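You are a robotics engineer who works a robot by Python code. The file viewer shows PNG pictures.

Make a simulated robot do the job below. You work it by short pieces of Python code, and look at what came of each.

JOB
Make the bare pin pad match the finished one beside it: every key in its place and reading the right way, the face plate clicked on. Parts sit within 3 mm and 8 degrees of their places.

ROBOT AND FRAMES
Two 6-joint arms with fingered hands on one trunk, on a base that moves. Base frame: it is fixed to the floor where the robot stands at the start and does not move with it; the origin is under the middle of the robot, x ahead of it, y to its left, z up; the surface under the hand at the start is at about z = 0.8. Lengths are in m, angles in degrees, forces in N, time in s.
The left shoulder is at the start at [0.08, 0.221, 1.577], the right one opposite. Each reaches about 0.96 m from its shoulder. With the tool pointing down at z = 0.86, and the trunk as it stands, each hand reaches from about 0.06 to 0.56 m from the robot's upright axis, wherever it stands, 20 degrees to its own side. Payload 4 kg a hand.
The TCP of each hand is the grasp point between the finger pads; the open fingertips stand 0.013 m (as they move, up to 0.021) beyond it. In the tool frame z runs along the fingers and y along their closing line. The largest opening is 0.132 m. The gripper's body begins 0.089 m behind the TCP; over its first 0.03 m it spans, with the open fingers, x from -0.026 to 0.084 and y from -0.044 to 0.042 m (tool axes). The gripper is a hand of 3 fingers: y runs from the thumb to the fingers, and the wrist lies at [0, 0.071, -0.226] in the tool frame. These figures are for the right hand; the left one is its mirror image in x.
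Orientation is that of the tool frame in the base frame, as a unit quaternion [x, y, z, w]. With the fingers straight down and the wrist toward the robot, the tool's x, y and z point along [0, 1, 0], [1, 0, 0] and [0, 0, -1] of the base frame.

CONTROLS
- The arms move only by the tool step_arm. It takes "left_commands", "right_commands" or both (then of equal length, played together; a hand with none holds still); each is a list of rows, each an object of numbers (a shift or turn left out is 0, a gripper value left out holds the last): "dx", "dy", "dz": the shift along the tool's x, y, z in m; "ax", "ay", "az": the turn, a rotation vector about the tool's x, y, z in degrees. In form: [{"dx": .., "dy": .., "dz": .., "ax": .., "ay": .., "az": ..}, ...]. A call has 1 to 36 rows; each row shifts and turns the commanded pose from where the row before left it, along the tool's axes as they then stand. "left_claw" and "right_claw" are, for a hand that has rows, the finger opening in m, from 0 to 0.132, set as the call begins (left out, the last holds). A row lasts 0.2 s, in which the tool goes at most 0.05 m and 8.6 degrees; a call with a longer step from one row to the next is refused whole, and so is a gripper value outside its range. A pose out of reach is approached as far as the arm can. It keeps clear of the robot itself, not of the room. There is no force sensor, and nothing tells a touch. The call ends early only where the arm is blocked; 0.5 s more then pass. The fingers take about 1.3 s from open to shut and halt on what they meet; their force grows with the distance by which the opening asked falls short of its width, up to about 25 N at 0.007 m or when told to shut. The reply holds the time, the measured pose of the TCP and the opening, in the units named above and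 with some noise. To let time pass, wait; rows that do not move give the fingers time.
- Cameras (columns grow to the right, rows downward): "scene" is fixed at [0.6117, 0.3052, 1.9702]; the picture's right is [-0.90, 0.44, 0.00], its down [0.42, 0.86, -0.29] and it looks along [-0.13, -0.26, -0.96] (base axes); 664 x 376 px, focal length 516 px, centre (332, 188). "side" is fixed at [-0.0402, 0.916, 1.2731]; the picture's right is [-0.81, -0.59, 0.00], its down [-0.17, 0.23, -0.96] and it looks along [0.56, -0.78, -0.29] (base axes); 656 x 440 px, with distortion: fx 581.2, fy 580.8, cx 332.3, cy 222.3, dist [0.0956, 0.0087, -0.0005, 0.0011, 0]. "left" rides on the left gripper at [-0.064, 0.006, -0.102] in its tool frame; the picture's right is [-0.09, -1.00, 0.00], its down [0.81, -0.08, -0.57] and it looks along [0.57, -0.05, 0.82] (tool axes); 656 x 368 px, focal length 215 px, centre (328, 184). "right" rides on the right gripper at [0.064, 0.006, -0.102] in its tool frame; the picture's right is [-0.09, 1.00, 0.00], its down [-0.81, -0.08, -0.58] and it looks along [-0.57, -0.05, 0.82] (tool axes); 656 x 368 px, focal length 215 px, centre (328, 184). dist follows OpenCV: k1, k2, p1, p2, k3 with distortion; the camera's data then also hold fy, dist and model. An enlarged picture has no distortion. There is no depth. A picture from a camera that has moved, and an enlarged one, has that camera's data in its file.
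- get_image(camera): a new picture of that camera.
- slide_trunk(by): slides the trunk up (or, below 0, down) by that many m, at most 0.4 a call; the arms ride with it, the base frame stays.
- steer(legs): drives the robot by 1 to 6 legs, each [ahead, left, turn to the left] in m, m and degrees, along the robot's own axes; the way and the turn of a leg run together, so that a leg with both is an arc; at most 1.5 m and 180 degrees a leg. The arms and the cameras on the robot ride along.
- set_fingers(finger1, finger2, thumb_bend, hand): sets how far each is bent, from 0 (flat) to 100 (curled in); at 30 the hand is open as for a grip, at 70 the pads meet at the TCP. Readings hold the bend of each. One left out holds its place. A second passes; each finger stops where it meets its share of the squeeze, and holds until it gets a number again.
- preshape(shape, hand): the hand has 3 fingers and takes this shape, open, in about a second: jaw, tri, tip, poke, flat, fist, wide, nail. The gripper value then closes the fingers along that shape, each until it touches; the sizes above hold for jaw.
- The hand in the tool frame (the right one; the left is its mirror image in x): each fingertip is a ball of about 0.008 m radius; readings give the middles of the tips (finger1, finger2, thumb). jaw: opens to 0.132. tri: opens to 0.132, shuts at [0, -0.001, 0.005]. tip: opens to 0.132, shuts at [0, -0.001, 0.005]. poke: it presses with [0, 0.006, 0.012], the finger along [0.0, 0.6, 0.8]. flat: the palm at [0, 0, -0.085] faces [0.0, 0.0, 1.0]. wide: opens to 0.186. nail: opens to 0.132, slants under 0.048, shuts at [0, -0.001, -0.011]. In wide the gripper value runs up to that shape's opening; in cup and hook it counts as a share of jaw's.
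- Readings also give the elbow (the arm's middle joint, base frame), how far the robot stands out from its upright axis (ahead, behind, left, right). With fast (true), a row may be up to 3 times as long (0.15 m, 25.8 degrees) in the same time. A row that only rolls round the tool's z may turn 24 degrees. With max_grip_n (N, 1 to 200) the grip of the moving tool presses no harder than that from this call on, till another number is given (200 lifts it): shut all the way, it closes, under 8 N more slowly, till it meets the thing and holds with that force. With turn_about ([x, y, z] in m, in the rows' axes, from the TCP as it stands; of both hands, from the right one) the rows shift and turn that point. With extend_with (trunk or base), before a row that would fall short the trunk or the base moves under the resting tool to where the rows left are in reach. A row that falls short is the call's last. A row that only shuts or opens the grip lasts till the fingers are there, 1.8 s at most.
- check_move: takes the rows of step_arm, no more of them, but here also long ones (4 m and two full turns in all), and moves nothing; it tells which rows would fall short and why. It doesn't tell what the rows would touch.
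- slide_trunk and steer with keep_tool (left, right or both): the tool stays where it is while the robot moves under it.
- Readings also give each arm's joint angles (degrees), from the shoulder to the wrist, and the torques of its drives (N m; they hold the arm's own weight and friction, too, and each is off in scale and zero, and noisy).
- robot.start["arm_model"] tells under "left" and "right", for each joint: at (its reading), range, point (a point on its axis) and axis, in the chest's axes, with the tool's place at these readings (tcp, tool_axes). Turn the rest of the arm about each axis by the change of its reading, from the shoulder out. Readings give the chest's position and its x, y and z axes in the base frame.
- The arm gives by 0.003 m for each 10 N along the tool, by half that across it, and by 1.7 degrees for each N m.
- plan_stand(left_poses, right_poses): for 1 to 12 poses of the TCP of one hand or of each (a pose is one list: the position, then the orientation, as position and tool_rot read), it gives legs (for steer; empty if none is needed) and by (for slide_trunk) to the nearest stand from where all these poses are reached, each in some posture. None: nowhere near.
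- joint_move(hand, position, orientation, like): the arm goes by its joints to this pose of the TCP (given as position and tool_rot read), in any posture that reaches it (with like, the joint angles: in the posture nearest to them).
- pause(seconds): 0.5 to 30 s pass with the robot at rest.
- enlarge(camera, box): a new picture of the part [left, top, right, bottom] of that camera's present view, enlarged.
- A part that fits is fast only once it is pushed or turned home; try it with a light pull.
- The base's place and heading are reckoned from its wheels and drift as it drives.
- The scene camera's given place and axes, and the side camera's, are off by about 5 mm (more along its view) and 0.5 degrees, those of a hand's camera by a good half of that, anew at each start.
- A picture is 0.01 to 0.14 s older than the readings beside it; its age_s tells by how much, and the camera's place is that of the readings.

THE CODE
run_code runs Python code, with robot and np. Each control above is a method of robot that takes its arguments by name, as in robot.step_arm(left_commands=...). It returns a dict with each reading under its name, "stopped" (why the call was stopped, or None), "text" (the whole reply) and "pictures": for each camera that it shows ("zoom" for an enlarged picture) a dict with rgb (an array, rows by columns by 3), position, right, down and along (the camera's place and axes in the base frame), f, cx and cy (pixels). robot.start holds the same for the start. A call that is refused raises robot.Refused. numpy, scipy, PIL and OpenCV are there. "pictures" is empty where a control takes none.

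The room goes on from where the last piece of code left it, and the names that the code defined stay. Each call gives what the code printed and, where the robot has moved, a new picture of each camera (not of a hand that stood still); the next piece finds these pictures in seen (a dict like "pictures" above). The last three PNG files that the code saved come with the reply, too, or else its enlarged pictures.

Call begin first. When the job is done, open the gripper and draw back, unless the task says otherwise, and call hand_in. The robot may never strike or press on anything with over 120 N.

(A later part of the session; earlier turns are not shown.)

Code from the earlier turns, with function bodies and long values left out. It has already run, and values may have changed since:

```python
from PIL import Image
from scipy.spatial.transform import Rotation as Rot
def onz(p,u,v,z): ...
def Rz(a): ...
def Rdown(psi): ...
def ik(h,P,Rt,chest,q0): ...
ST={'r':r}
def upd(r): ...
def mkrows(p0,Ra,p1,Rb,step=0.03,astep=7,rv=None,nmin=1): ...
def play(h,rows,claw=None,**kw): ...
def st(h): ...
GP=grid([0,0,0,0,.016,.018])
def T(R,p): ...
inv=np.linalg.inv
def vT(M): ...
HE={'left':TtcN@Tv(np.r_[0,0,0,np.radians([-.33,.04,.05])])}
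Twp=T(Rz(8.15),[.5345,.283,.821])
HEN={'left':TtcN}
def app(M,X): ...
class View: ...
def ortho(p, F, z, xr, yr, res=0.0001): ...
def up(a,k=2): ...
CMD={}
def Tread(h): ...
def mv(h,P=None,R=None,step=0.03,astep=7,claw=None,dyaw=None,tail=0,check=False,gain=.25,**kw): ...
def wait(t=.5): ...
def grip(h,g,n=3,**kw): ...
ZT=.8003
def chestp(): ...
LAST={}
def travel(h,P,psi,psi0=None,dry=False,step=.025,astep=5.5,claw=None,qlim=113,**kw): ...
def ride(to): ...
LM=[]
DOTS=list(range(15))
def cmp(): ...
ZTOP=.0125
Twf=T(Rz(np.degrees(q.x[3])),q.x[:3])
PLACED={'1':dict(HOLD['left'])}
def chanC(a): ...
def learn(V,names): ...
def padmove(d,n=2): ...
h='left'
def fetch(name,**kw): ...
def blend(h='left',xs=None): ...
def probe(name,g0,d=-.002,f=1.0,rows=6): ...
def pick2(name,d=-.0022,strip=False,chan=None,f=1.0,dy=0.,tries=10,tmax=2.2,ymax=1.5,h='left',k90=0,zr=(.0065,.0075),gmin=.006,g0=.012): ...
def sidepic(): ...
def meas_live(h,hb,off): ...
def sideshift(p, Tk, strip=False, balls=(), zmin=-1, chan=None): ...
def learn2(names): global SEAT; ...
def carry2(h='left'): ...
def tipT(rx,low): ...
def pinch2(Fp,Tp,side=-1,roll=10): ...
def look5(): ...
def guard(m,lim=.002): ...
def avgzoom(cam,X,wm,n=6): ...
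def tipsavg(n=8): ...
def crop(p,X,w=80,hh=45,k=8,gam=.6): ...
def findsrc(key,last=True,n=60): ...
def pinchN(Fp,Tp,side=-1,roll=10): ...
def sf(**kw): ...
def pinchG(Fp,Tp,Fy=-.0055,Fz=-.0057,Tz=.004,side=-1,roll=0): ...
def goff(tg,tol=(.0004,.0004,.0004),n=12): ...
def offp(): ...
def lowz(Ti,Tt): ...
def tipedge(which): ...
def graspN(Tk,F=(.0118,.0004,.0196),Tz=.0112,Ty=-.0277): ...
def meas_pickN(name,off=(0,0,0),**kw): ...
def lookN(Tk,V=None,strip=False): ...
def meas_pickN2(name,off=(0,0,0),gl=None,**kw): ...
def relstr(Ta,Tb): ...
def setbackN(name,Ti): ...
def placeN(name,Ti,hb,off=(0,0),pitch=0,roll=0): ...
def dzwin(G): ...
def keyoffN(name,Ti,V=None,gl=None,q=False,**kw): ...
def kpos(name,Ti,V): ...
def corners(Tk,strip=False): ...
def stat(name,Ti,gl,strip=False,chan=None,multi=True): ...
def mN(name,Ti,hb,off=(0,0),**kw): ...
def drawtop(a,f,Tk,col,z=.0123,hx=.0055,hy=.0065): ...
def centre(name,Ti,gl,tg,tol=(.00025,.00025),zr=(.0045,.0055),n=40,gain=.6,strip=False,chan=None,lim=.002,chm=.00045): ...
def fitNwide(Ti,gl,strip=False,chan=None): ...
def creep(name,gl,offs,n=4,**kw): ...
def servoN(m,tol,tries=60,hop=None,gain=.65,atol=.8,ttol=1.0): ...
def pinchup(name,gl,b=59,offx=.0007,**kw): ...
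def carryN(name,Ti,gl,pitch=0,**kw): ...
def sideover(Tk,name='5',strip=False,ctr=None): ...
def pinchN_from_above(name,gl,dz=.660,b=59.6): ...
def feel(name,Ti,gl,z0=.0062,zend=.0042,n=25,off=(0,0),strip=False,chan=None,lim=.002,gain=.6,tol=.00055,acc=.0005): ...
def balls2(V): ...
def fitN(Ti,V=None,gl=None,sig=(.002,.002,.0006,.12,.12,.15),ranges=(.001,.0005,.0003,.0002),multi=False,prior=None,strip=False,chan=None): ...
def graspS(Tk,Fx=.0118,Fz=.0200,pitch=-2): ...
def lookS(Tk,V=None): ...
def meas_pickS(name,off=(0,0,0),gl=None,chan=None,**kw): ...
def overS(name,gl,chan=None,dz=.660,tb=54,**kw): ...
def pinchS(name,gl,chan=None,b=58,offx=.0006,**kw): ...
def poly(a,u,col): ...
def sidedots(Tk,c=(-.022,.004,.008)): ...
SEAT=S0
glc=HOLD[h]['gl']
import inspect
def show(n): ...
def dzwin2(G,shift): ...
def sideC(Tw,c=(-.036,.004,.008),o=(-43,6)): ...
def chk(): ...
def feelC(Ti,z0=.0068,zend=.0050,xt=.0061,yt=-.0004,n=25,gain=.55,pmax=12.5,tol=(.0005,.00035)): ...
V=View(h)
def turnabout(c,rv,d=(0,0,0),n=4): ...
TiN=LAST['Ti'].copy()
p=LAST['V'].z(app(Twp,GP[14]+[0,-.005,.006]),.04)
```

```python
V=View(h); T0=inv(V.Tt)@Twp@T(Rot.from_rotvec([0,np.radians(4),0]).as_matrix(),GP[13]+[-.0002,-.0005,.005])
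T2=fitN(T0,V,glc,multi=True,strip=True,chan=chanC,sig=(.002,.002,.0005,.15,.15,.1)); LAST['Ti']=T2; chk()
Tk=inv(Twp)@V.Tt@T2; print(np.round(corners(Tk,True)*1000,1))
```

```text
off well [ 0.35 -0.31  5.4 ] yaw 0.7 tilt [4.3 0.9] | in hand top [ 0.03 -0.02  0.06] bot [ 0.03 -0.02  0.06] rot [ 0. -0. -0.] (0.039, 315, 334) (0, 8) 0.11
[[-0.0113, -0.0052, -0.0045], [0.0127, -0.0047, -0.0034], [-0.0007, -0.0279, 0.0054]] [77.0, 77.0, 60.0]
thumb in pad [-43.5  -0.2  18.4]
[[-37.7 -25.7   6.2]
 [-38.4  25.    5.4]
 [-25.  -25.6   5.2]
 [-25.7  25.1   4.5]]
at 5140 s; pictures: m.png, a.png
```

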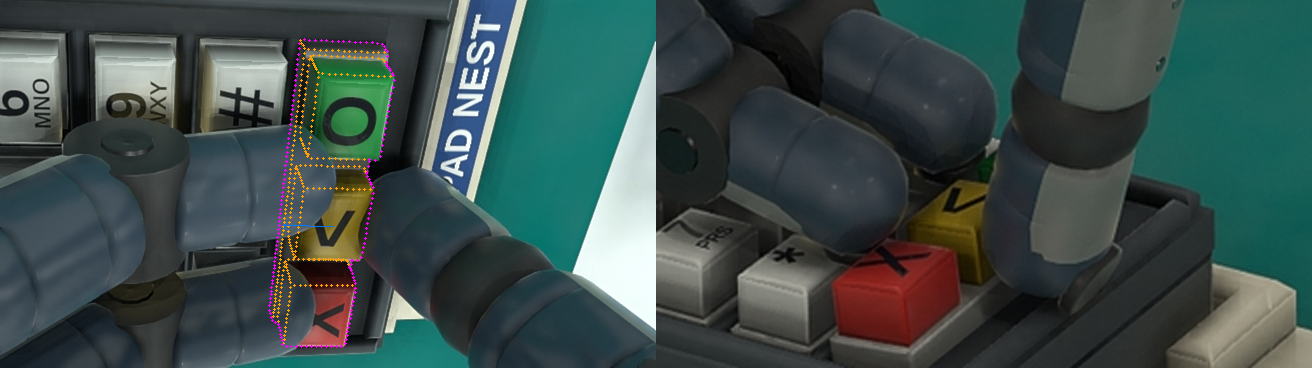

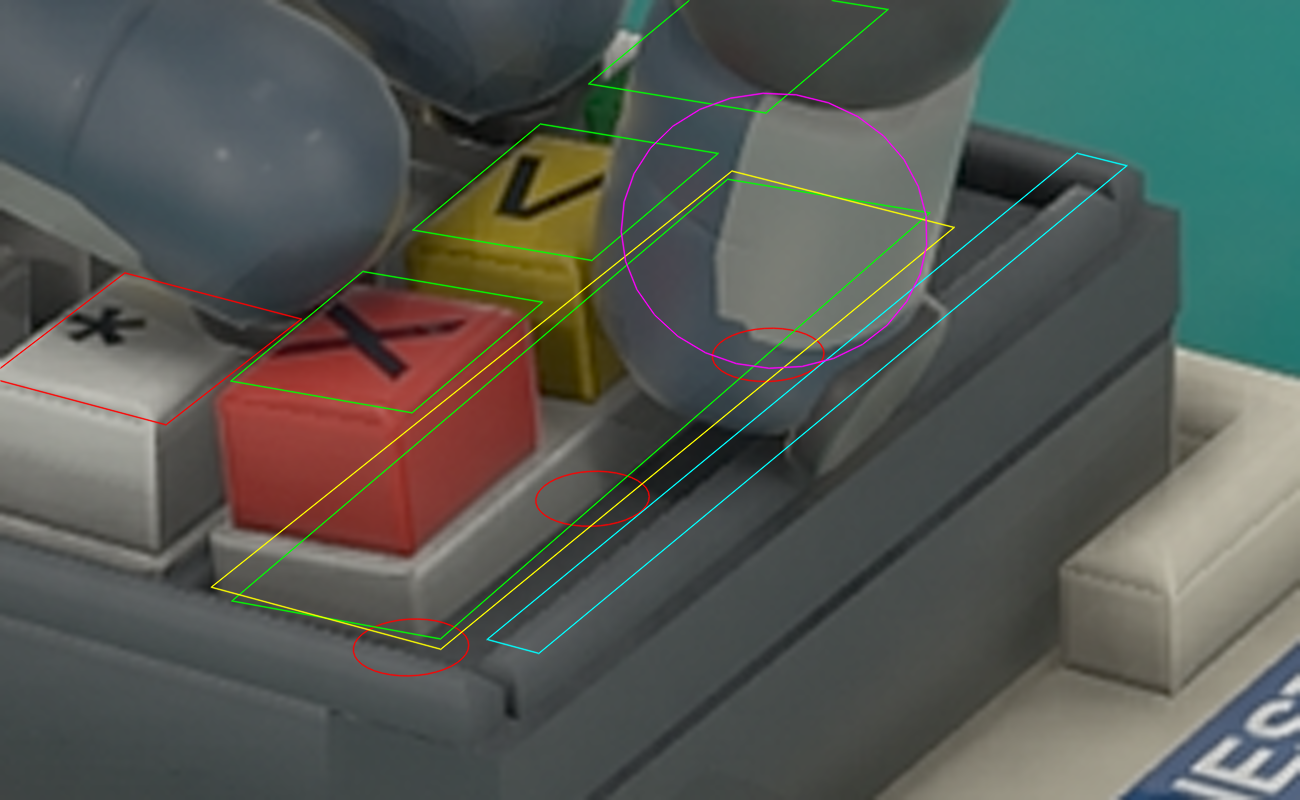

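```python
sf(thumb_bend=56); wait(); print(ST['r']['left_fingertips'],ST['r']['left_bend'])
V=View(h); T0=inv(V.Tt)@Twp@T(np.eye(3),GP[13]+[0,0,.0011]); LAST['Ti']=fitN(T0,V,glc,multi=True,strip=True,chan=chanC,sig=(.002,.002,.001,.15,.15,.1)); chk()
```

```text
[[-0.0113, -0.0052, -0.0045], [0.0119, -0.005, -0.0061], [0.0006, -0.0321, 0.0034]] [77.0, 78.0, 56.0]
off well [-1.    1.82 -0.51] yaw -0.9 tilt [ 0.6 -2.3] | in hand top [-0.01  0.06 -0.14] bot [-0.    0.07 -0.14] rot [ 0.1 -0.  -0.1] (0.042, 324, 347) (0, 8) 0.12
[[-0.0113, -0.0052, -0.0045], [0.0119, -0.005, -0.0061], [0.0006, -0.0321, 0.0034]] [77.0, 78.0, 56.0]
thumb in pad [-47.3   1.1  19.8]
at 5142 s; pictures: scene, left, side, m.png, a.png
```

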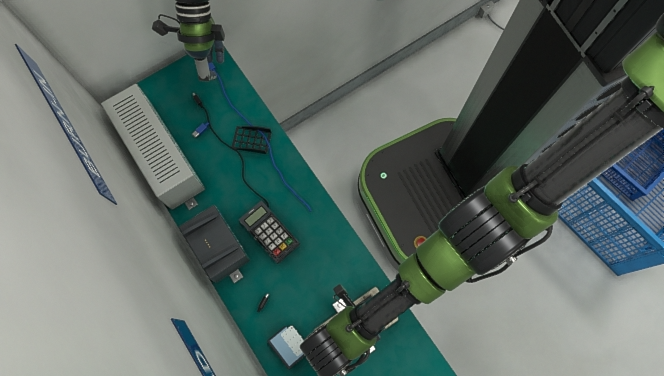

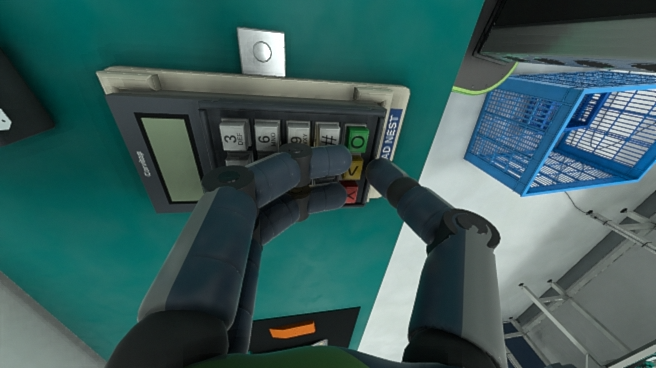

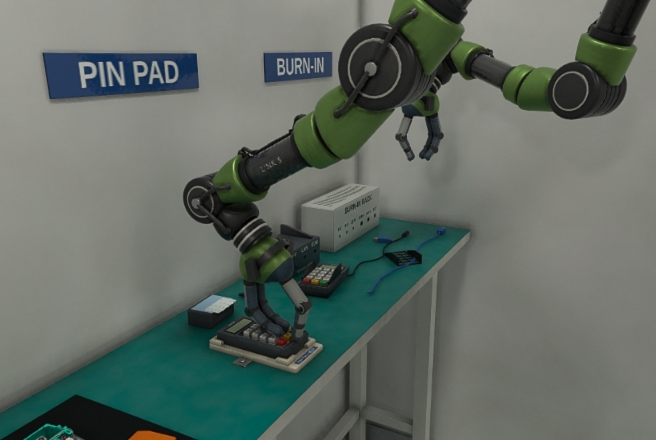

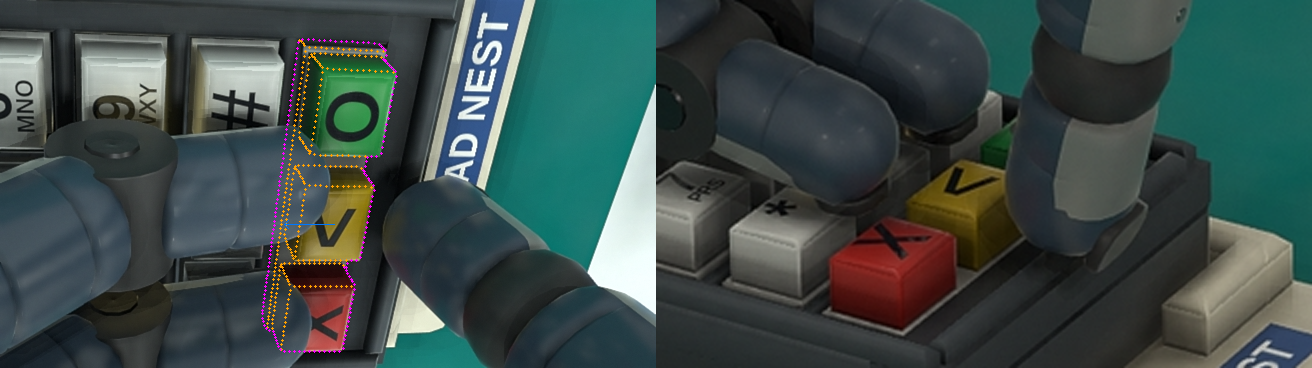

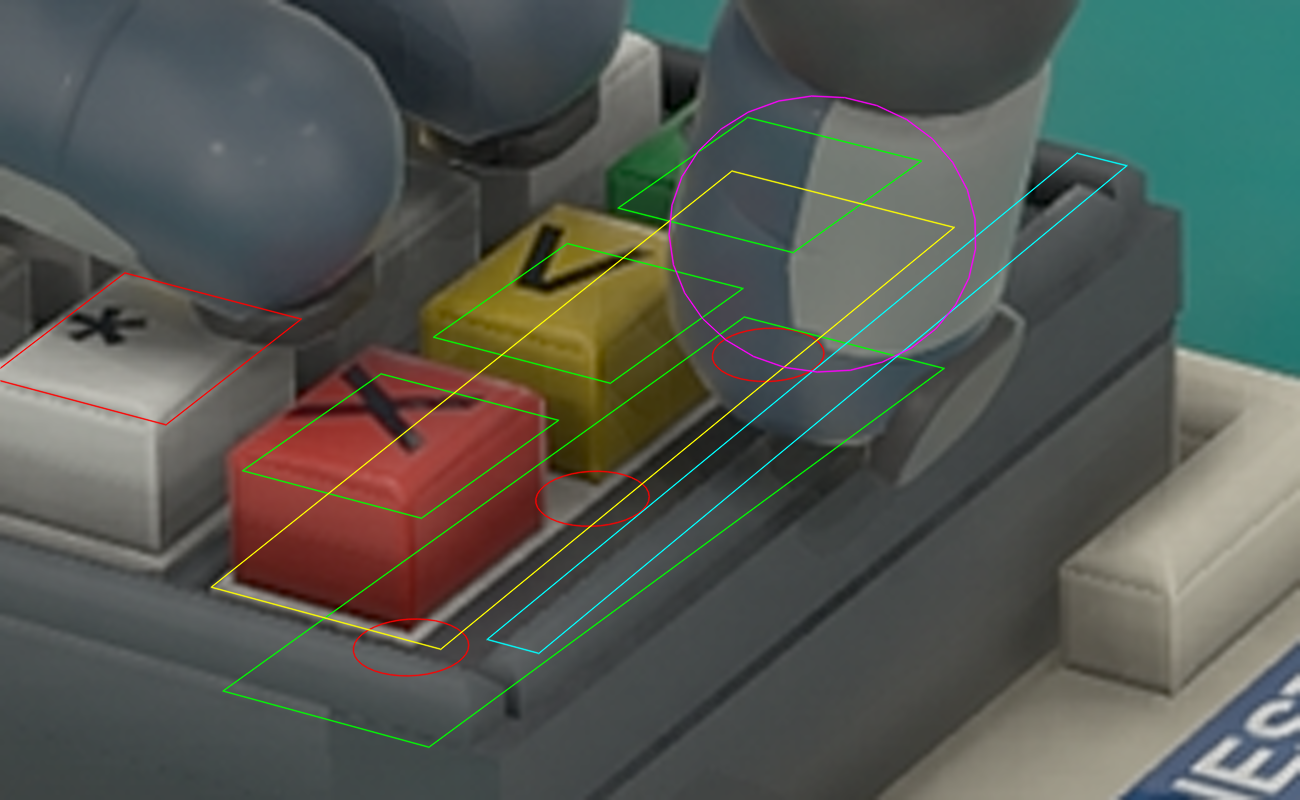

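```python
CMD[h]=Tread(h); padmove([0,0,.004],3); ride(chestp()[2]+.022); wait(); CMD[h]=Tread(h)
play(h,[{}],None,max_grip_n=200); upd(robot.preshape(shape='tip',hand='left')); grip(h,.075,4); wait(); st(h)
CMD[h]=Tread(h); P=CMD[h][:3,3].copy(); mv(h,[.53,.283,P[2]+.008],Rdown(8),step=.005,astep=2,check=True); wait(); st(h)
V=View(h); print(V.n,V.err); a=V.z(Twp[:3,3],.14)['rgb']; Image.fromarray(up(a,2)).save('m.png')
pS=avgzoom('side',app(Twp,[0,0,.01]),.11,4); Image.fromarray(up(pS['rgb'],2)).save('a.png')
```

```text
left [0.5194 0.2805 0.8659] yaw 7.58 z [-0.1519 -0.0711 -0.9858] gap 0.0758 q [9.6, 28.5, 0.0, 35.0, 0.7, -112.6, -2.9] chest [0.0493, -0.0008, 1.5769] t 5148.5
left [0.5301 0.2816 0.8716] yaw 7.70 z [-0.0017  0.0041 -1.    ] gap 0.0758 q [8.5, 19.5, 0.0, 53.5, -0.6, -112.8, -0.7] chest [0.049, -0.0008, 1.5769] t 5151.4
(0, 21) 0.116
at 5151 s; pictures: scene, right, left, side, m.png, a.png
```

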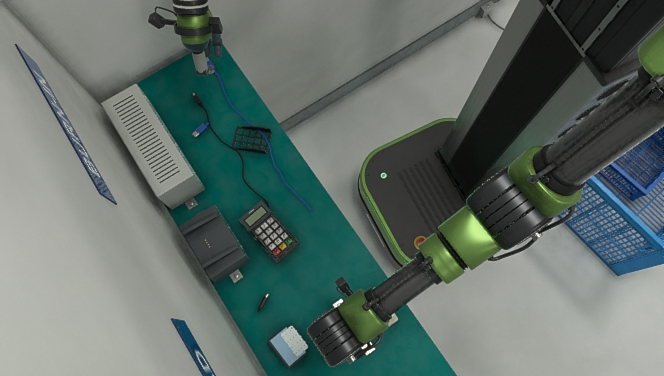

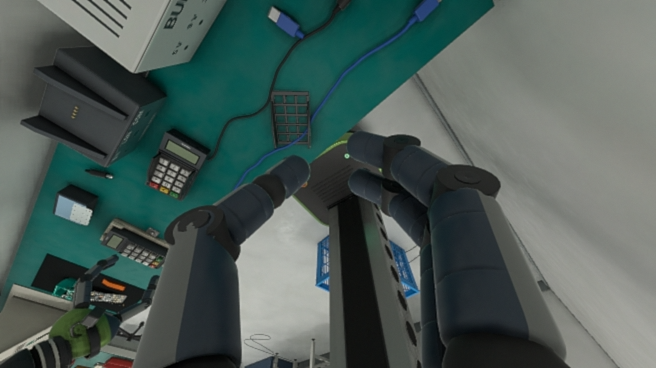

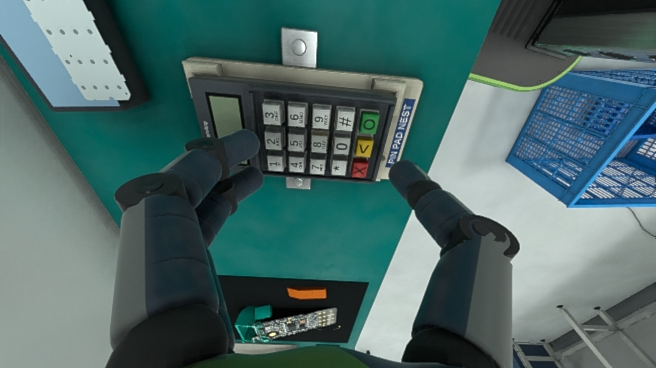

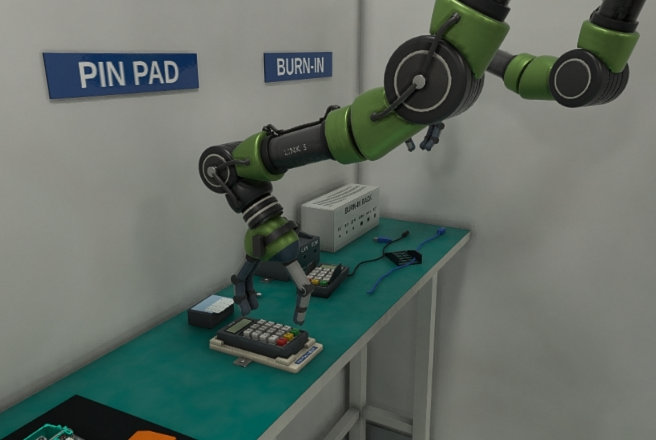

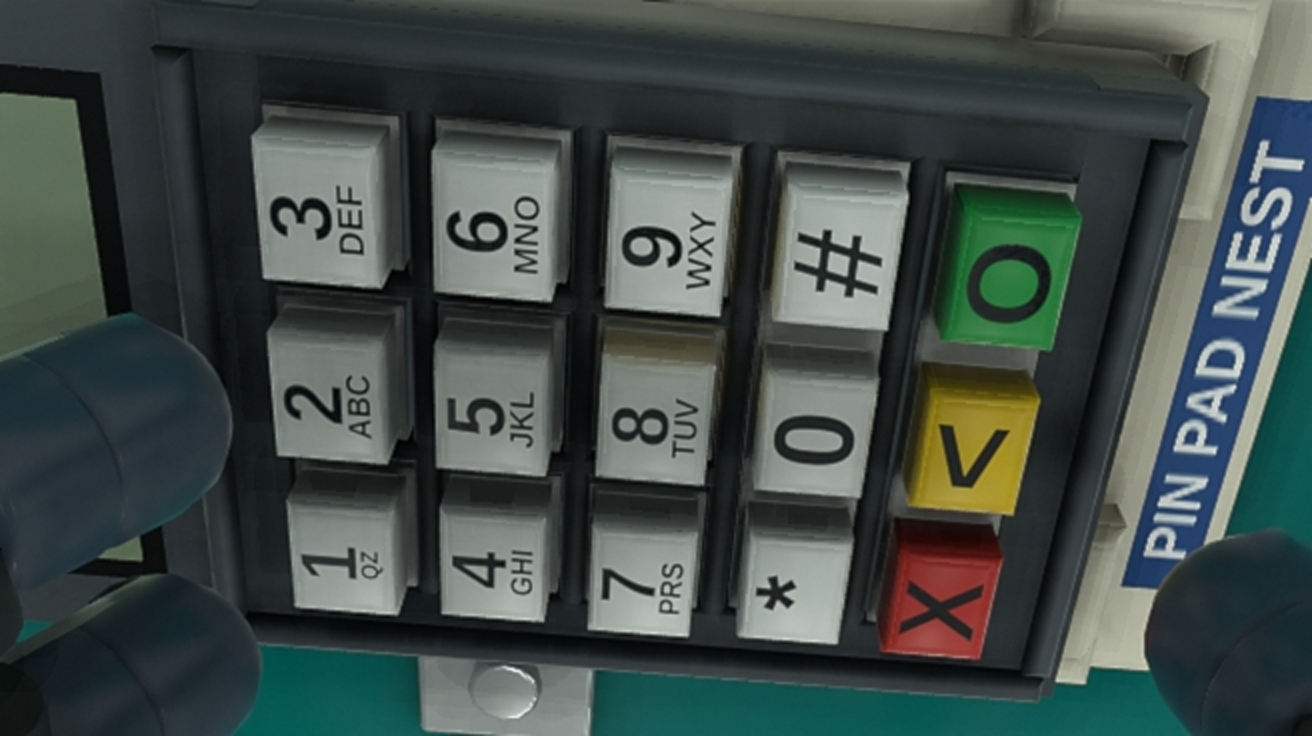

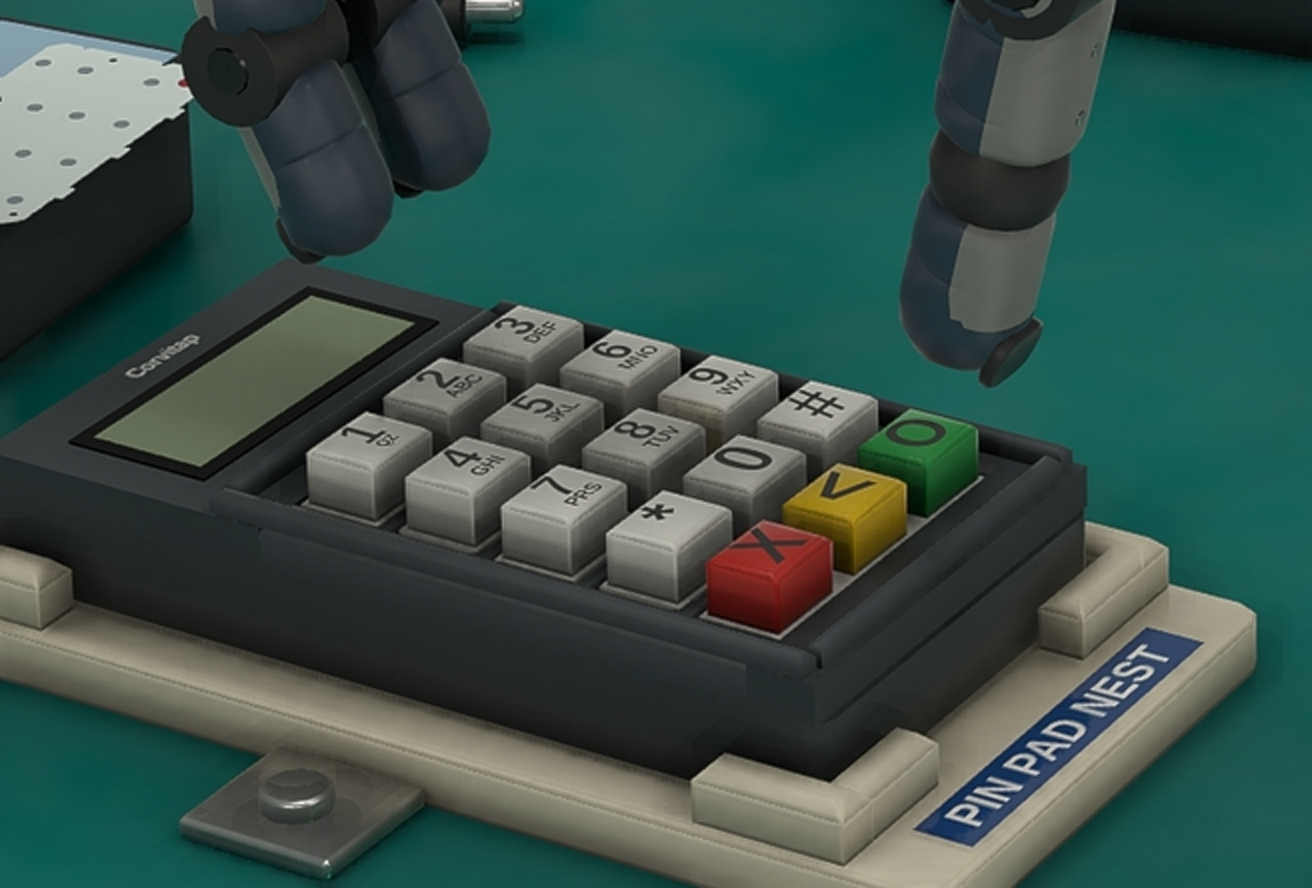

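```python
for n in ['learn','ortho','onz','tri','zoomat','avgzoom','crop','play','grip','wait','Rdown','lift','st','mosaic']: show(n)
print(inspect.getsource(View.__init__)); print([k for k in dir(View) if not k.startswith('__')]); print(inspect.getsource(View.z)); print(PLACED,DOTS,Twf)
```

```text
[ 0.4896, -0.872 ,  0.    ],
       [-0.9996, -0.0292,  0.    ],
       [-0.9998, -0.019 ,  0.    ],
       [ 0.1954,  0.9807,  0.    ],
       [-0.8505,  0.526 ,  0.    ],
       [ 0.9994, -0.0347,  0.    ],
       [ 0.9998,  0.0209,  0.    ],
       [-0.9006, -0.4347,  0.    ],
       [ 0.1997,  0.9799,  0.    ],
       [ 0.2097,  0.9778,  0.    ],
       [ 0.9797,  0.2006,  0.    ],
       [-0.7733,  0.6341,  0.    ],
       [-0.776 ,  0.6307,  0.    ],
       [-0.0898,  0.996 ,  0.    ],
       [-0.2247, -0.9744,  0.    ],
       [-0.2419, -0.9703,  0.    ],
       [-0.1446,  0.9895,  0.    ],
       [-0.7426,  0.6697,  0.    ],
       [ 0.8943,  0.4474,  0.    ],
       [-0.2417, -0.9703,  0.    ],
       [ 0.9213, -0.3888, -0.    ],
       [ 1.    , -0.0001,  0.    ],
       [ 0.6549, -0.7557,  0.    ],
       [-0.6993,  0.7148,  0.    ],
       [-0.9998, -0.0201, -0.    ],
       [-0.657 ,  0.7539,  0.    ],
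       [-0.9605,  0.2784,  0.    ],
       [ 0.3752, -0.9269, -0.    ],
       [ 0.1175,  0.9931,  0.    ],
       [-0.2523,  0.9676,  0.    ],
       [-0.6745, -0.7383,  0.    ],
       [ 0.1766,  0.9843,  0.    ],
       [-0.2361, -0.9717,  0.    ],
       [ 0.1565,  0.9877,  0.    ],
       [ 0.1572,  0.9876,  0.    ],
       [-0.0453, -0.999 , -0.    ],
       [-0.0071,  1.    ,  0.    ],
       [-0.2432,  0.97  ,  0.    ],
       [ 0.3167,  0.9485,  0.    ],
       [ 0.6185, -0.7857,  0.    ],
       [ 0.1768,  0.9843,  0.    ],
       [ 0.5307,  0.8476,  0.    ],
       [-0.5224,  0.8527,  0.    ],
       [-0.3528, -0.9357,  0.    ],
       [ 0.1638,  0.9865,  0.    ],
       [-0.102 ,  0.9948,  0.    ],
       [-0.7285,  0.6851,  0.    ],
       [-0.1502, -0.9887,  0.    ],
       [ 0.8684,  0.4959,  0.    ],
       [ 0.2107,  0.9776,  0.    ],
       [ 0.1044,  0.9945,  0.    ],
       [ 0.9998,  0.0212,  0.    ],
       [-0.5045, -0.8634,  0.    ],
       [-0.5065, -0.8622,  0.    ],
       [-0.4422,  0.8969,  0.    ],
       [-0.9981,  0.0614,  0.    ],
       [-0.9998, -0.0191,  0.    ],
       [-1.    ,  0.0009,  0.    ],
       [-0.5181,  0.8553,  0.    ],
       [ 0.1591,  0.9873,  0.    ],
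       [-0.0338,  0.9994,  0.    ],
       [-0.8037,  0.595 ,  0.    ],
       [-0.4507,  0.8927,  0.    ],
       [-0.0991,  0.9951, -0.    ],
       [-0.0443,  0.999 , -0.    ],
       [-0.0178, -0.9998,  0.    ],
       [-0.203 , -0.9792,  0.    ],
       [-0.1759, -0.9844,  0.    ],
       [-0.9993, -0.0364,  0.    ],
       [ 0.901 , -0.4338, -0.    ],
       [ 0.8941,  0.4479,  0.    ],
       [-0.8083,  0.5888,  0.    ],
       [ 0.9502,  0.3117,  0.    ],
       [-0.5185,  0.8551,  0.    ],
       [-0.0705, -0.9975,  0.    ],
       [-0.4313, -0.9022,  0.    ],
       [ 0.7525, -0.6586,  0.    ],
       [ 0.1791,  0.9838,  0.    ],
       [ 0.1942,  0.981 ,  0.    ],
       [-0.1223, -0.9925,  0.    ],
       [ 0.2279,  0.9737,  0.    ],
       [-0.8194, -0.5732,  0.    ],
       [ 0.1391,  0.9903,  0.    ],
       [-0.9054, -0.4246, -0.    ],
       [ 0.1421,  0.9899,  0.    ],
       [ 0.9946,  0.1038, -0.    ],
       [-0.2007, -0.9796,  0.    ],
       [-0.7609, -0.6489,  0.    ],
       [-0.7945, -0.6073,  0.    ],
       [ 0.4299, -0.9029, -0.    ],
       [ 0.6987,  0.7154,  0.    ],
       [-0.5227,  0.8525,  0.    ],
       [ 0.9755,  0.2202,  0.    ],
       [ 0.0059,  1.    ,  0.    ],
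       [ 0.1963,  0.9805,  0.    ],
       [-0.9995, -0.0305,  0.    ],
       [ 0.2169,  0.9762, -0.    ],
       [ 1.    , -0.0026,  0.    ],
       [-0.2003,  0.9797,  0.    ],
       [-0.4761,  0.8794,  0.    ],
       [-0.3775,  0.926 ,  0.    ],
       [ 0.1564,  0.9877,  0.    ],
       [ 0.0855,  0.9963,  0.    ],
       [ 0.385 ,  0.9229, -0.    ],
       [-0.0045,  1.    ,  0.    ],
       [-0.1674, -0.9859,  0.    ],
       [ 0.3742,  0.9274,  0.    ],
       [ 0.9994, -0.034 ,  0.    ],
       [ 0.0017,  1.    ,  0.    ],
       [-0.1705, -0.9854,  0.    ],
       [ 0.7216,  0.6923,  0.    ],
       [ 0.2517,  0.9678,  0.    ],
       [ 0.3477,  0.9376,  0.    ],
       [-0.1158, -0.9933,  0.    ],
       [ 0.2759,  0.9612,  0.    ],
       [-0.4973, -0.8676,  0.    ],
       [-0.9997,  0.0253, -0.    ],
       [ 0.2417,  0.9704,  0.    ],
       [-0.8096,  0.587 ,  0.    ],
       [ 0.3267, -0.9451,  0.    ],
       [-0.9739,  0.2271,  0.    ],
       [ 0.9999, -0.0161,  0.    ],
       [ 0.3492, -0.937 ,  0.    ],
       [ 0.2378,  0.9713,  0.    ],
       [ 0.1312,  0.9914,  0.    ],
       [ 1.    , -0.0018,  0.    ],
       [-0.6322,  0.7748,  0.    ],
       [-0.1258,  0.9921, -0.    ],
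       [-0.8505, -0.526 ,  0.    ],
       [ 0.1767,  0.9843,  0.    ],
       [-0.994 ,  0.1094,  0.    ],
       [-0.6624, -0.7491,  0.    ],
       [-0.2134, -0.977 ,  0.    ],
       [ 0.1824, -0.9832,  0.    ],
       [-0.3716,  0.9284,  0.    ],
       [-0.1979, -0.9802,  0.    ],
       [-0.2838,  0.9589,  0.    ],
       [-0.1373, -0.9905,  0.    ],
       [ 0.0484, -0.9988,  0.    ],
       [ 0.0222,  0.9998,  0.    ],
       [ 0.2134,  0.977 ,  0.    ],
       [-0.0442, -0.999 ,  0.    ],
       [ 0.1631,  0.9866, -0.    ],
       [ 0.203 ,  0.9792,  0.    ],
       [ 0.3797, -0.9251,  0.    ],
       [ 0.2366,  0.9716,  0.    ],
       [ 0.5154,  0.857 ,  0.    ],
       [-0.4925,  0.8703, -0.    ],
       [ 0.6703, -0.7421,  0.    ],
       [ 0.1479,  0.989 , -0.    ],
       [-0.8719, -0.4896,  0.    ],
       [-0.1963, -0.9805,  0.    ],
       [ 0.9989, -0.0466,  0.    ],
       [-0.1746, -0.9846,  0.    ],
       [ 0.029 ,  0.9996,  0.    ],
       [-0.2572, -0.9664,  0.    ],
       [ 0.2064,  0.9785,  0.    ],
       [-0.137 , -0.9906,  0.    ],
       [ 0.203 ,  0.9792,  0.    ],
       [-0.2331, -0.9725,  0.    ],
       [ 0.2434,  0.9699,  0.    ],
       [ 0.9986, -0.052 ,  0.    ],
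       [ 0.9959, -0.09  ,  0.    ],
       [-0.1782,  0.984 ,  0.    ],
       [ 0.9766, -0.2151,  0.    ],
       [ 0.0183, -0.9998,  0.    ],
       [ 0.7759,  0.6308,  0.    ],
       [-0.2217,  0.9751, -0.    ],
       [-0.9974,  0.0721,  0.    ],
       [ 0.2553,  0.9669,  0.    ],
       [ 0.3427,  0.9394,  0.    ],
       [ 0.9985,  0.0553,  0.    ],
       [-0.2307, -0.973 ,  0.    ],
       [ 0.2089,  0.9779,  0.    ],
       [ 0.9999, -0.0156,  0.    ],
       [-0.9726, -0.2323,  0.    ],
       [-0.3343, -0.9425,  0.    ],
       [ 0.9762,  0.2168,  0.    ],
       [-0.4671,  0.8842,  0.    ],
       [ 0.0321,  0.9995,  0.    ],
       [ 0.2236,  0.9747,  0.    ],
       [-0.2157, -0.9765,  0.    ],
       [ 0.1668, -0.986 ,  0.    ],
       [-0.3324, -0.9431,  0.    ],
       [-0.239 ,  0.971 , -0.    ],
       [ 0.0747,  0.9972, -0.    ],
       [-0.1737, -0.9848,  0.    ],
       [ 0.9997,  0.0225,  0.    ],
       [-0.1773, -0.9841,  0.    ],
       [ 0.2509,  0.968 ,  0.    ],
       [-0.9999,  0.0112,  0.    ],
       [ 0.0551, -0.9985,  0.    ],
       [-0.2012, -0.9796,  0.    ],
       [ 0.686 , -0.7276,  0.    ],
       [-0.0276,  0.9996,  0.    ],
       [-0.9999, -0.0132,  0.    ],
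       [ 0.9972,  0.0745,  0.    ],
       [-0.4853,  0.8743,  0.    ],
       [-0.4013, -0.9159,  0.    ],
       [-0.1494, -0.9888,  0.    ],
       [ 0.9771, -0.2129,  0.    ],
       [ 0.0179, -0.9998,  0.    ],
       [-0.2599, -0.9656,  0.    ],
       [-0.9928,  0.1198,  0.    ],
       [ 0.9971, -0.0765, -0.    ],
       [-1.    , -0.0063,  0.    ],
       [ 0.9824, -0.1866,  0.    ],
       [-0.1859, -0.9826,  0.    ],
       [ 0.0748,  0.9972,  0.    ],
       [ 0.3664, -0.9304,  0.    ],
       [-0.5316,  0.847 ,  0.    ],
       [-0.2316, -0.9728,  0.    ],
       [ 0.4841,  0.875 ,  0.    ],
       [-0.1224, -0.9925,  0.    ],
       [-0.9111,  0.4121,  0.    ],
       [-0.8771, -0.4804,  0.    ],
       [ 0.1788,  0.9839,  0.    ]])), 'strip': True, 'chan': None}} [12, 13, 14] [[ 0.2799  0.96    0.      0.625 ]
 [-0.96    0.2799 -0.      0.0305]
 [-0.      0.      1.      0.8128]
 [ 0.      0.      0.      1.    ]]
at 5151 s; pictures: none, as the robot has not moved
```

```python
for n in ['learn','ortho','onz','tri','zoomat','avgzoom','crop','play','grip','wait','Rdown','lift','mosaic']: show(n)
print([k for k in dir(View) if not k.startswith('__')]); print(list(PLACED))
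```

```text
['fit', 'z']
['1', '4', '3', '6', '7', '9', '2', '5', '8', 's']
at 5151 s; pictures: none, as the robot has not moved
```

```python
def window(h,xy,psi,sh=(0,0)):
    ok=[]; s=1 if h=='left' else -1; c=chestp()[:2]+np.array(sh); sho=c+[.075,.22*s]; az=np.degrees(np.arctan2(*(np.array(xy)-sho)[::-1])); pr=psi-az
    q=[s*az,30,0,50,s*40*np.sin(np.radians(pr)),-100,s*pr*.9]
    for dz in np.arange(.45,.80,.01):
        q2,e=ik(h,np.r_[xy,0],Rdown(psi),np.r_[c,dz],q)
        if e<.002 and abs(q2[5])<113.5 and q2[3]>22 and abs(q2[6])<169: ok.append(round(float(dz),2))
    return (min(ok),max(ok)) if ok else None
for ps in (-155,-120,-82,-60,-30,0,25,60): print('R',ps,window('right',(.575,-.212),ps),window('right',(.55,.15),ps),window('right',(.535,.283),ps,(0,.2)),window('right',(.535,.283),ps,(0,.3)))
for ps in (-82,8,60,98,120): print('L',ps,window('left',(.535,.283),ps),window('left',(.55,.15),ps),window('left',(.55,.42),ps))
print(np.round(vT(inv(HEN['right'])@HE['right']),4),np.round(vT(inv(HEN['left'])@HE['left']),4))
ps=robot.get_image(camera='scene')['pictures']['scene']
for uv in ((580,205),(620,275),(664,150),(470,272),(370,180),(530,200)): print(uv,np.round(onz(ps,*uv,0.0),2),np.round(onz(ps,*uv,0.25),2))
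```

```text
R -155 (0.45, 0.79) None None None
R -120 (0.45, 0.79) (0.45, 0.74) (0.45, 0.78) (0.45, 0.79)
R -82 (0.52, 0.77) (0.45, 0.7) (0.45, 0.75) (0.45, 0.79)
R -60 (0.61, 0.75) (0.45, 0.67) (0.45, 0.73) (0.5, 0.76)
R -30 (0.67, 0.72) (0.49, 0.63) (0.55, 0.69) (0.62, 0.73)
R 0 (0.68, 0.71) (0.56, 0.58) (0.62, 0.66) (0.67, 0.71)
R 25 (0.67, 0.72) (0.56, 0.56) (0.63, 0.64) (0.67, 0.7)
R 60 (0.61, 0.74) None (0.63, 0.65) (0.66, 0.72)
L -82 (0.49, 0.79) (0.57, 0.77) (0.45, 0.78)
L 8 (0.7, 0.75) (0.69, 0.74) (0.66, 0.69)
L 60 (0.65, 0.77) (0.59, 0.77) (0.65, 0.7)
L 98 (0.5, 0.79) (0.45, 0.79) (0.55, 0.74)
L 120 (0.45, 0.79) (0.45, 0.79) (0.45, 0.76)
[-0.0003 -0.0002  0.0052  0.0004  0.0002 -0.0003] [ 0.0012 -0.001  -0.0014 -0.0058  0.0007  0.0009]
(580, 205) [-0.5   0.26  0.  ] [-0.36  0.27  0.25]
(620, 275) [-0.48  0.56 -0.  ] [-0.34  0.53  0.25]
(664, 150) [-0.94  0.22 -0.  ] [-0.74  0.23  0.25]
(470, 272) [0.02 0.3  0.  ] [0.1  0.3  0.25]
(370, 180) [ 0.2 -0.2  0. ] [ 0.25 -0.13  0.25]
(530, 200) [-0.33  0.16  0.  ] [-0.21  0.18  0.25]
at 5151 s; pictures: none, as the robot has not moved
```

```python
PLACED['c']=dict(PLACED['s']); PLACED['c'].update(gl=glc,chan=chanC) if 'gl' in PLACED['c'] else None
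S0=SEAT; SEAT=.01338-ZTOP; V=View('left'); learn(V,['c']); SEAT=S0; print(len(LM))
CMD['left']=Tread('left'); travel('left',[.535,.283,.876],98); travel('left',[.55,.40,chestp()[2]-.57],110); wait()
CMD['right']=Tread('right'); travel('right',[.575,-.212,.90],-155,claw=.1); wait(); st('left'); st('right')
V=View('right',False); p=V.z([.575,-.212,.81],.2); Image.fromarray(up(p['rgb'],2)).save('a.png'); PV=[p]
```

```text
29
left [0.5482 0.4023 1.0057] yaw 110.04 z [ 0.0007 -0.0039 -1.    ] gap 0.0758 q [32.1, 13.3, 0.0, 85.1, 40.7, -104.2, 86.2] chest [0.0484, 0.0016, 1.5756] t 5161.2
right [ 0.5726 -0.2098  0.9006] yaw -154.84 z [-0.0005 -0.0044 -1.    ] gap 0.1002 q [2.9, 1.3, 0.0, 82.4, 23.1, -49.5, 142.3] chest [0.0484, 0.0016, 1.5756] t 5161.2
at 5161 s; pictures: scene, right, left, side, a.png
```

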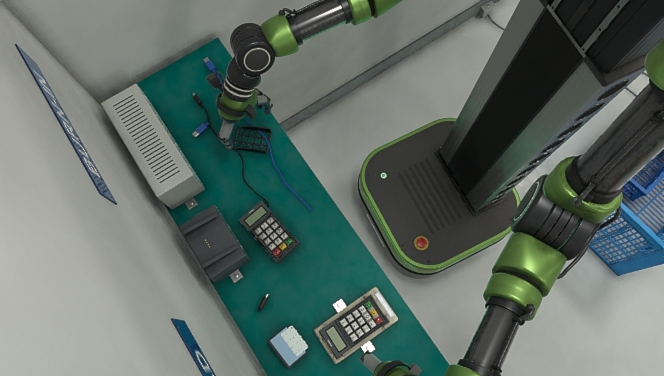

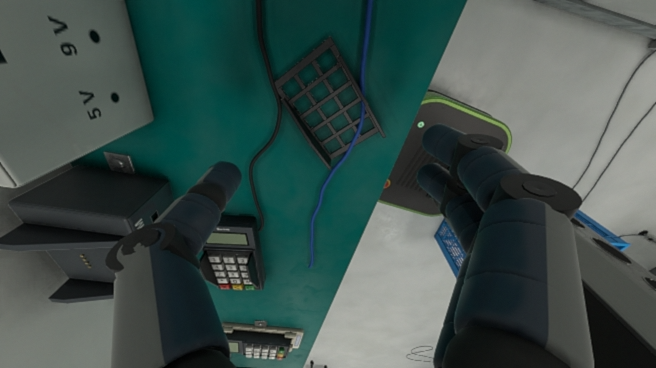

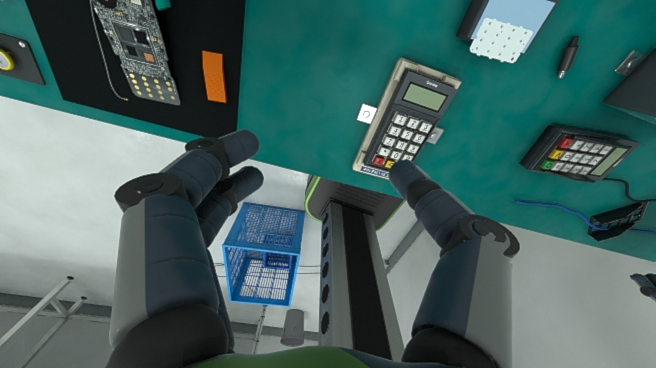

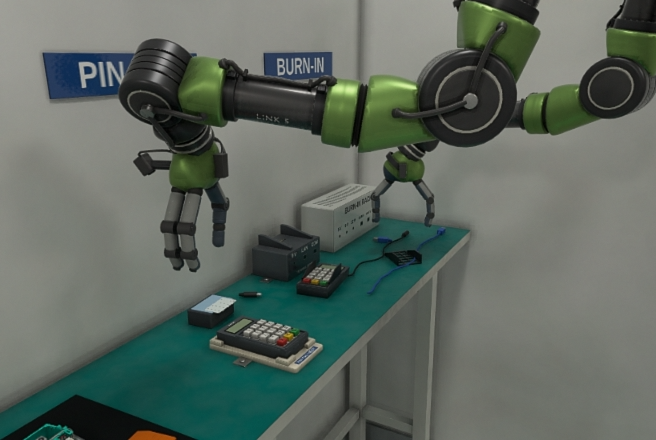

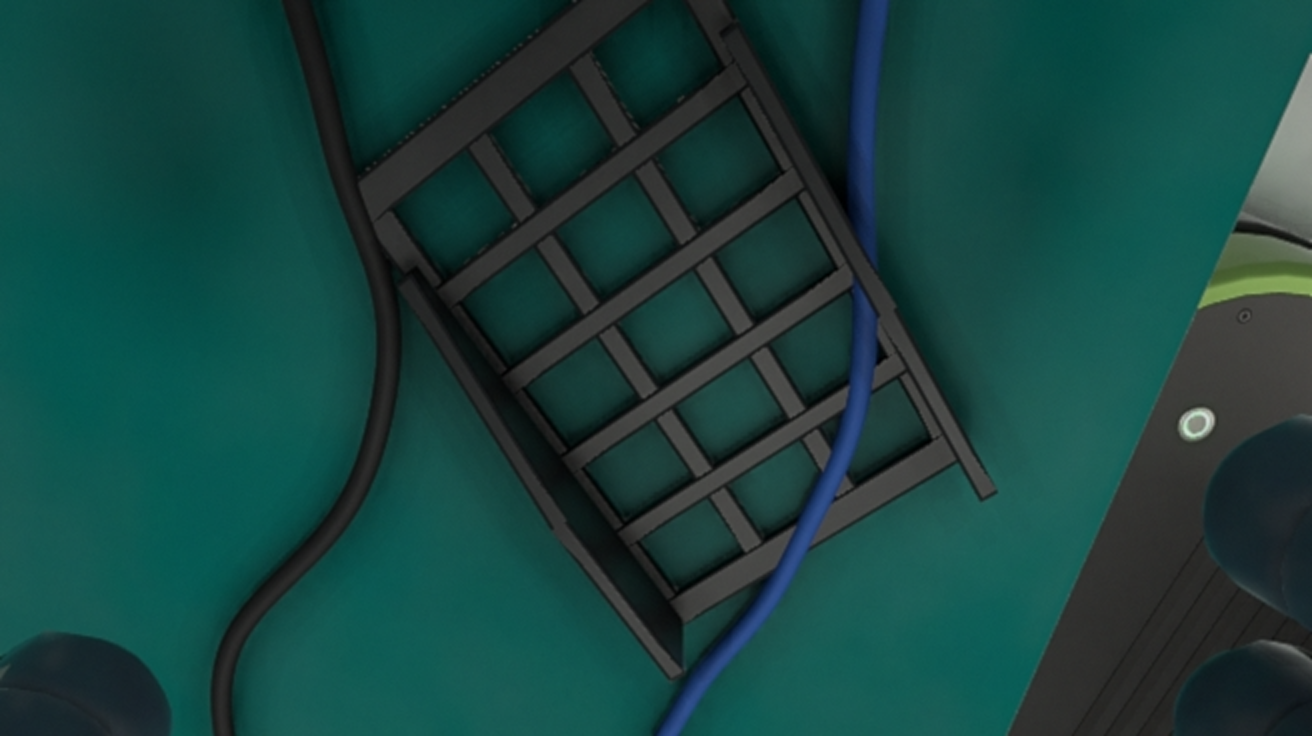

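```python
p=V.z([.575,-.212,.81],.26); PV=[p]
F=T(np.eye(3),[.575,-.212,ZT]); a=ortho(p,F,.0025,(-.07,.07),(-.07,.07),res=1.5e-4); a=(np.clip(a/255*1.6,0,1)**.8*255).astype(np.uint8); Image.fromarray(a).save('a.png'); print(a.shape)
```

```text
(934, 934, 3)
at 5161 s; pictures: a.png
```

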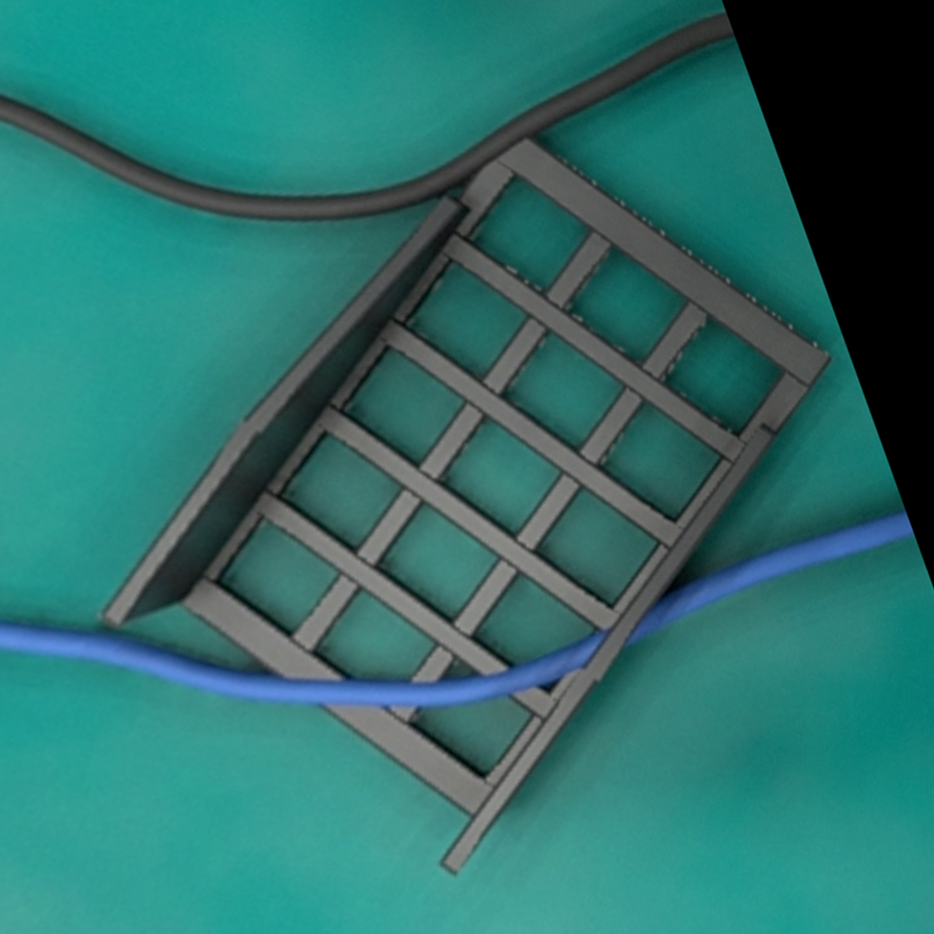

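```python
Tpl=T(Rz(143),[.5733,-.2178,ZT]); hr='right'
def brt(a,k=1.7,g=.8): return (np.clip(np.asarray(a)/255*k,0,1)**g*255).astype(np.uint8)
travel(hr,[.565,-.19,.875],-50,claw=.12); wait(); V=View(hr,False); p=V.z(app(Tpl,[0,0,.01]),.21); PV.append(p); Image.fromarray(up(brt(p['rgb']),2)).save('a.png')
travel(hr,np.r_[app(Tpl,[.018,0,0])[:2],.875],-127); wait(); V=View(hr,False); p=V.z(app(Tpl,[0,0,.01]),.22); PV.append(p); Image.fromarray(up(brt(p['rgb']),2)).save('m.png'); st(hr)
```

```text
right [ 0.559  -0.2068  0.8751] yaw -126.83 z [-0.0038  0.0013 -1.    ] gap 0.1199 q [6.4, 3.9, 0.0, 74.7, 38.9, -62.1, 106.8] chest [0.0491, 0.0005, 1.5756] t 5170.2
at 5170 s; pictures: scene, right, side, a.png, m.png
```

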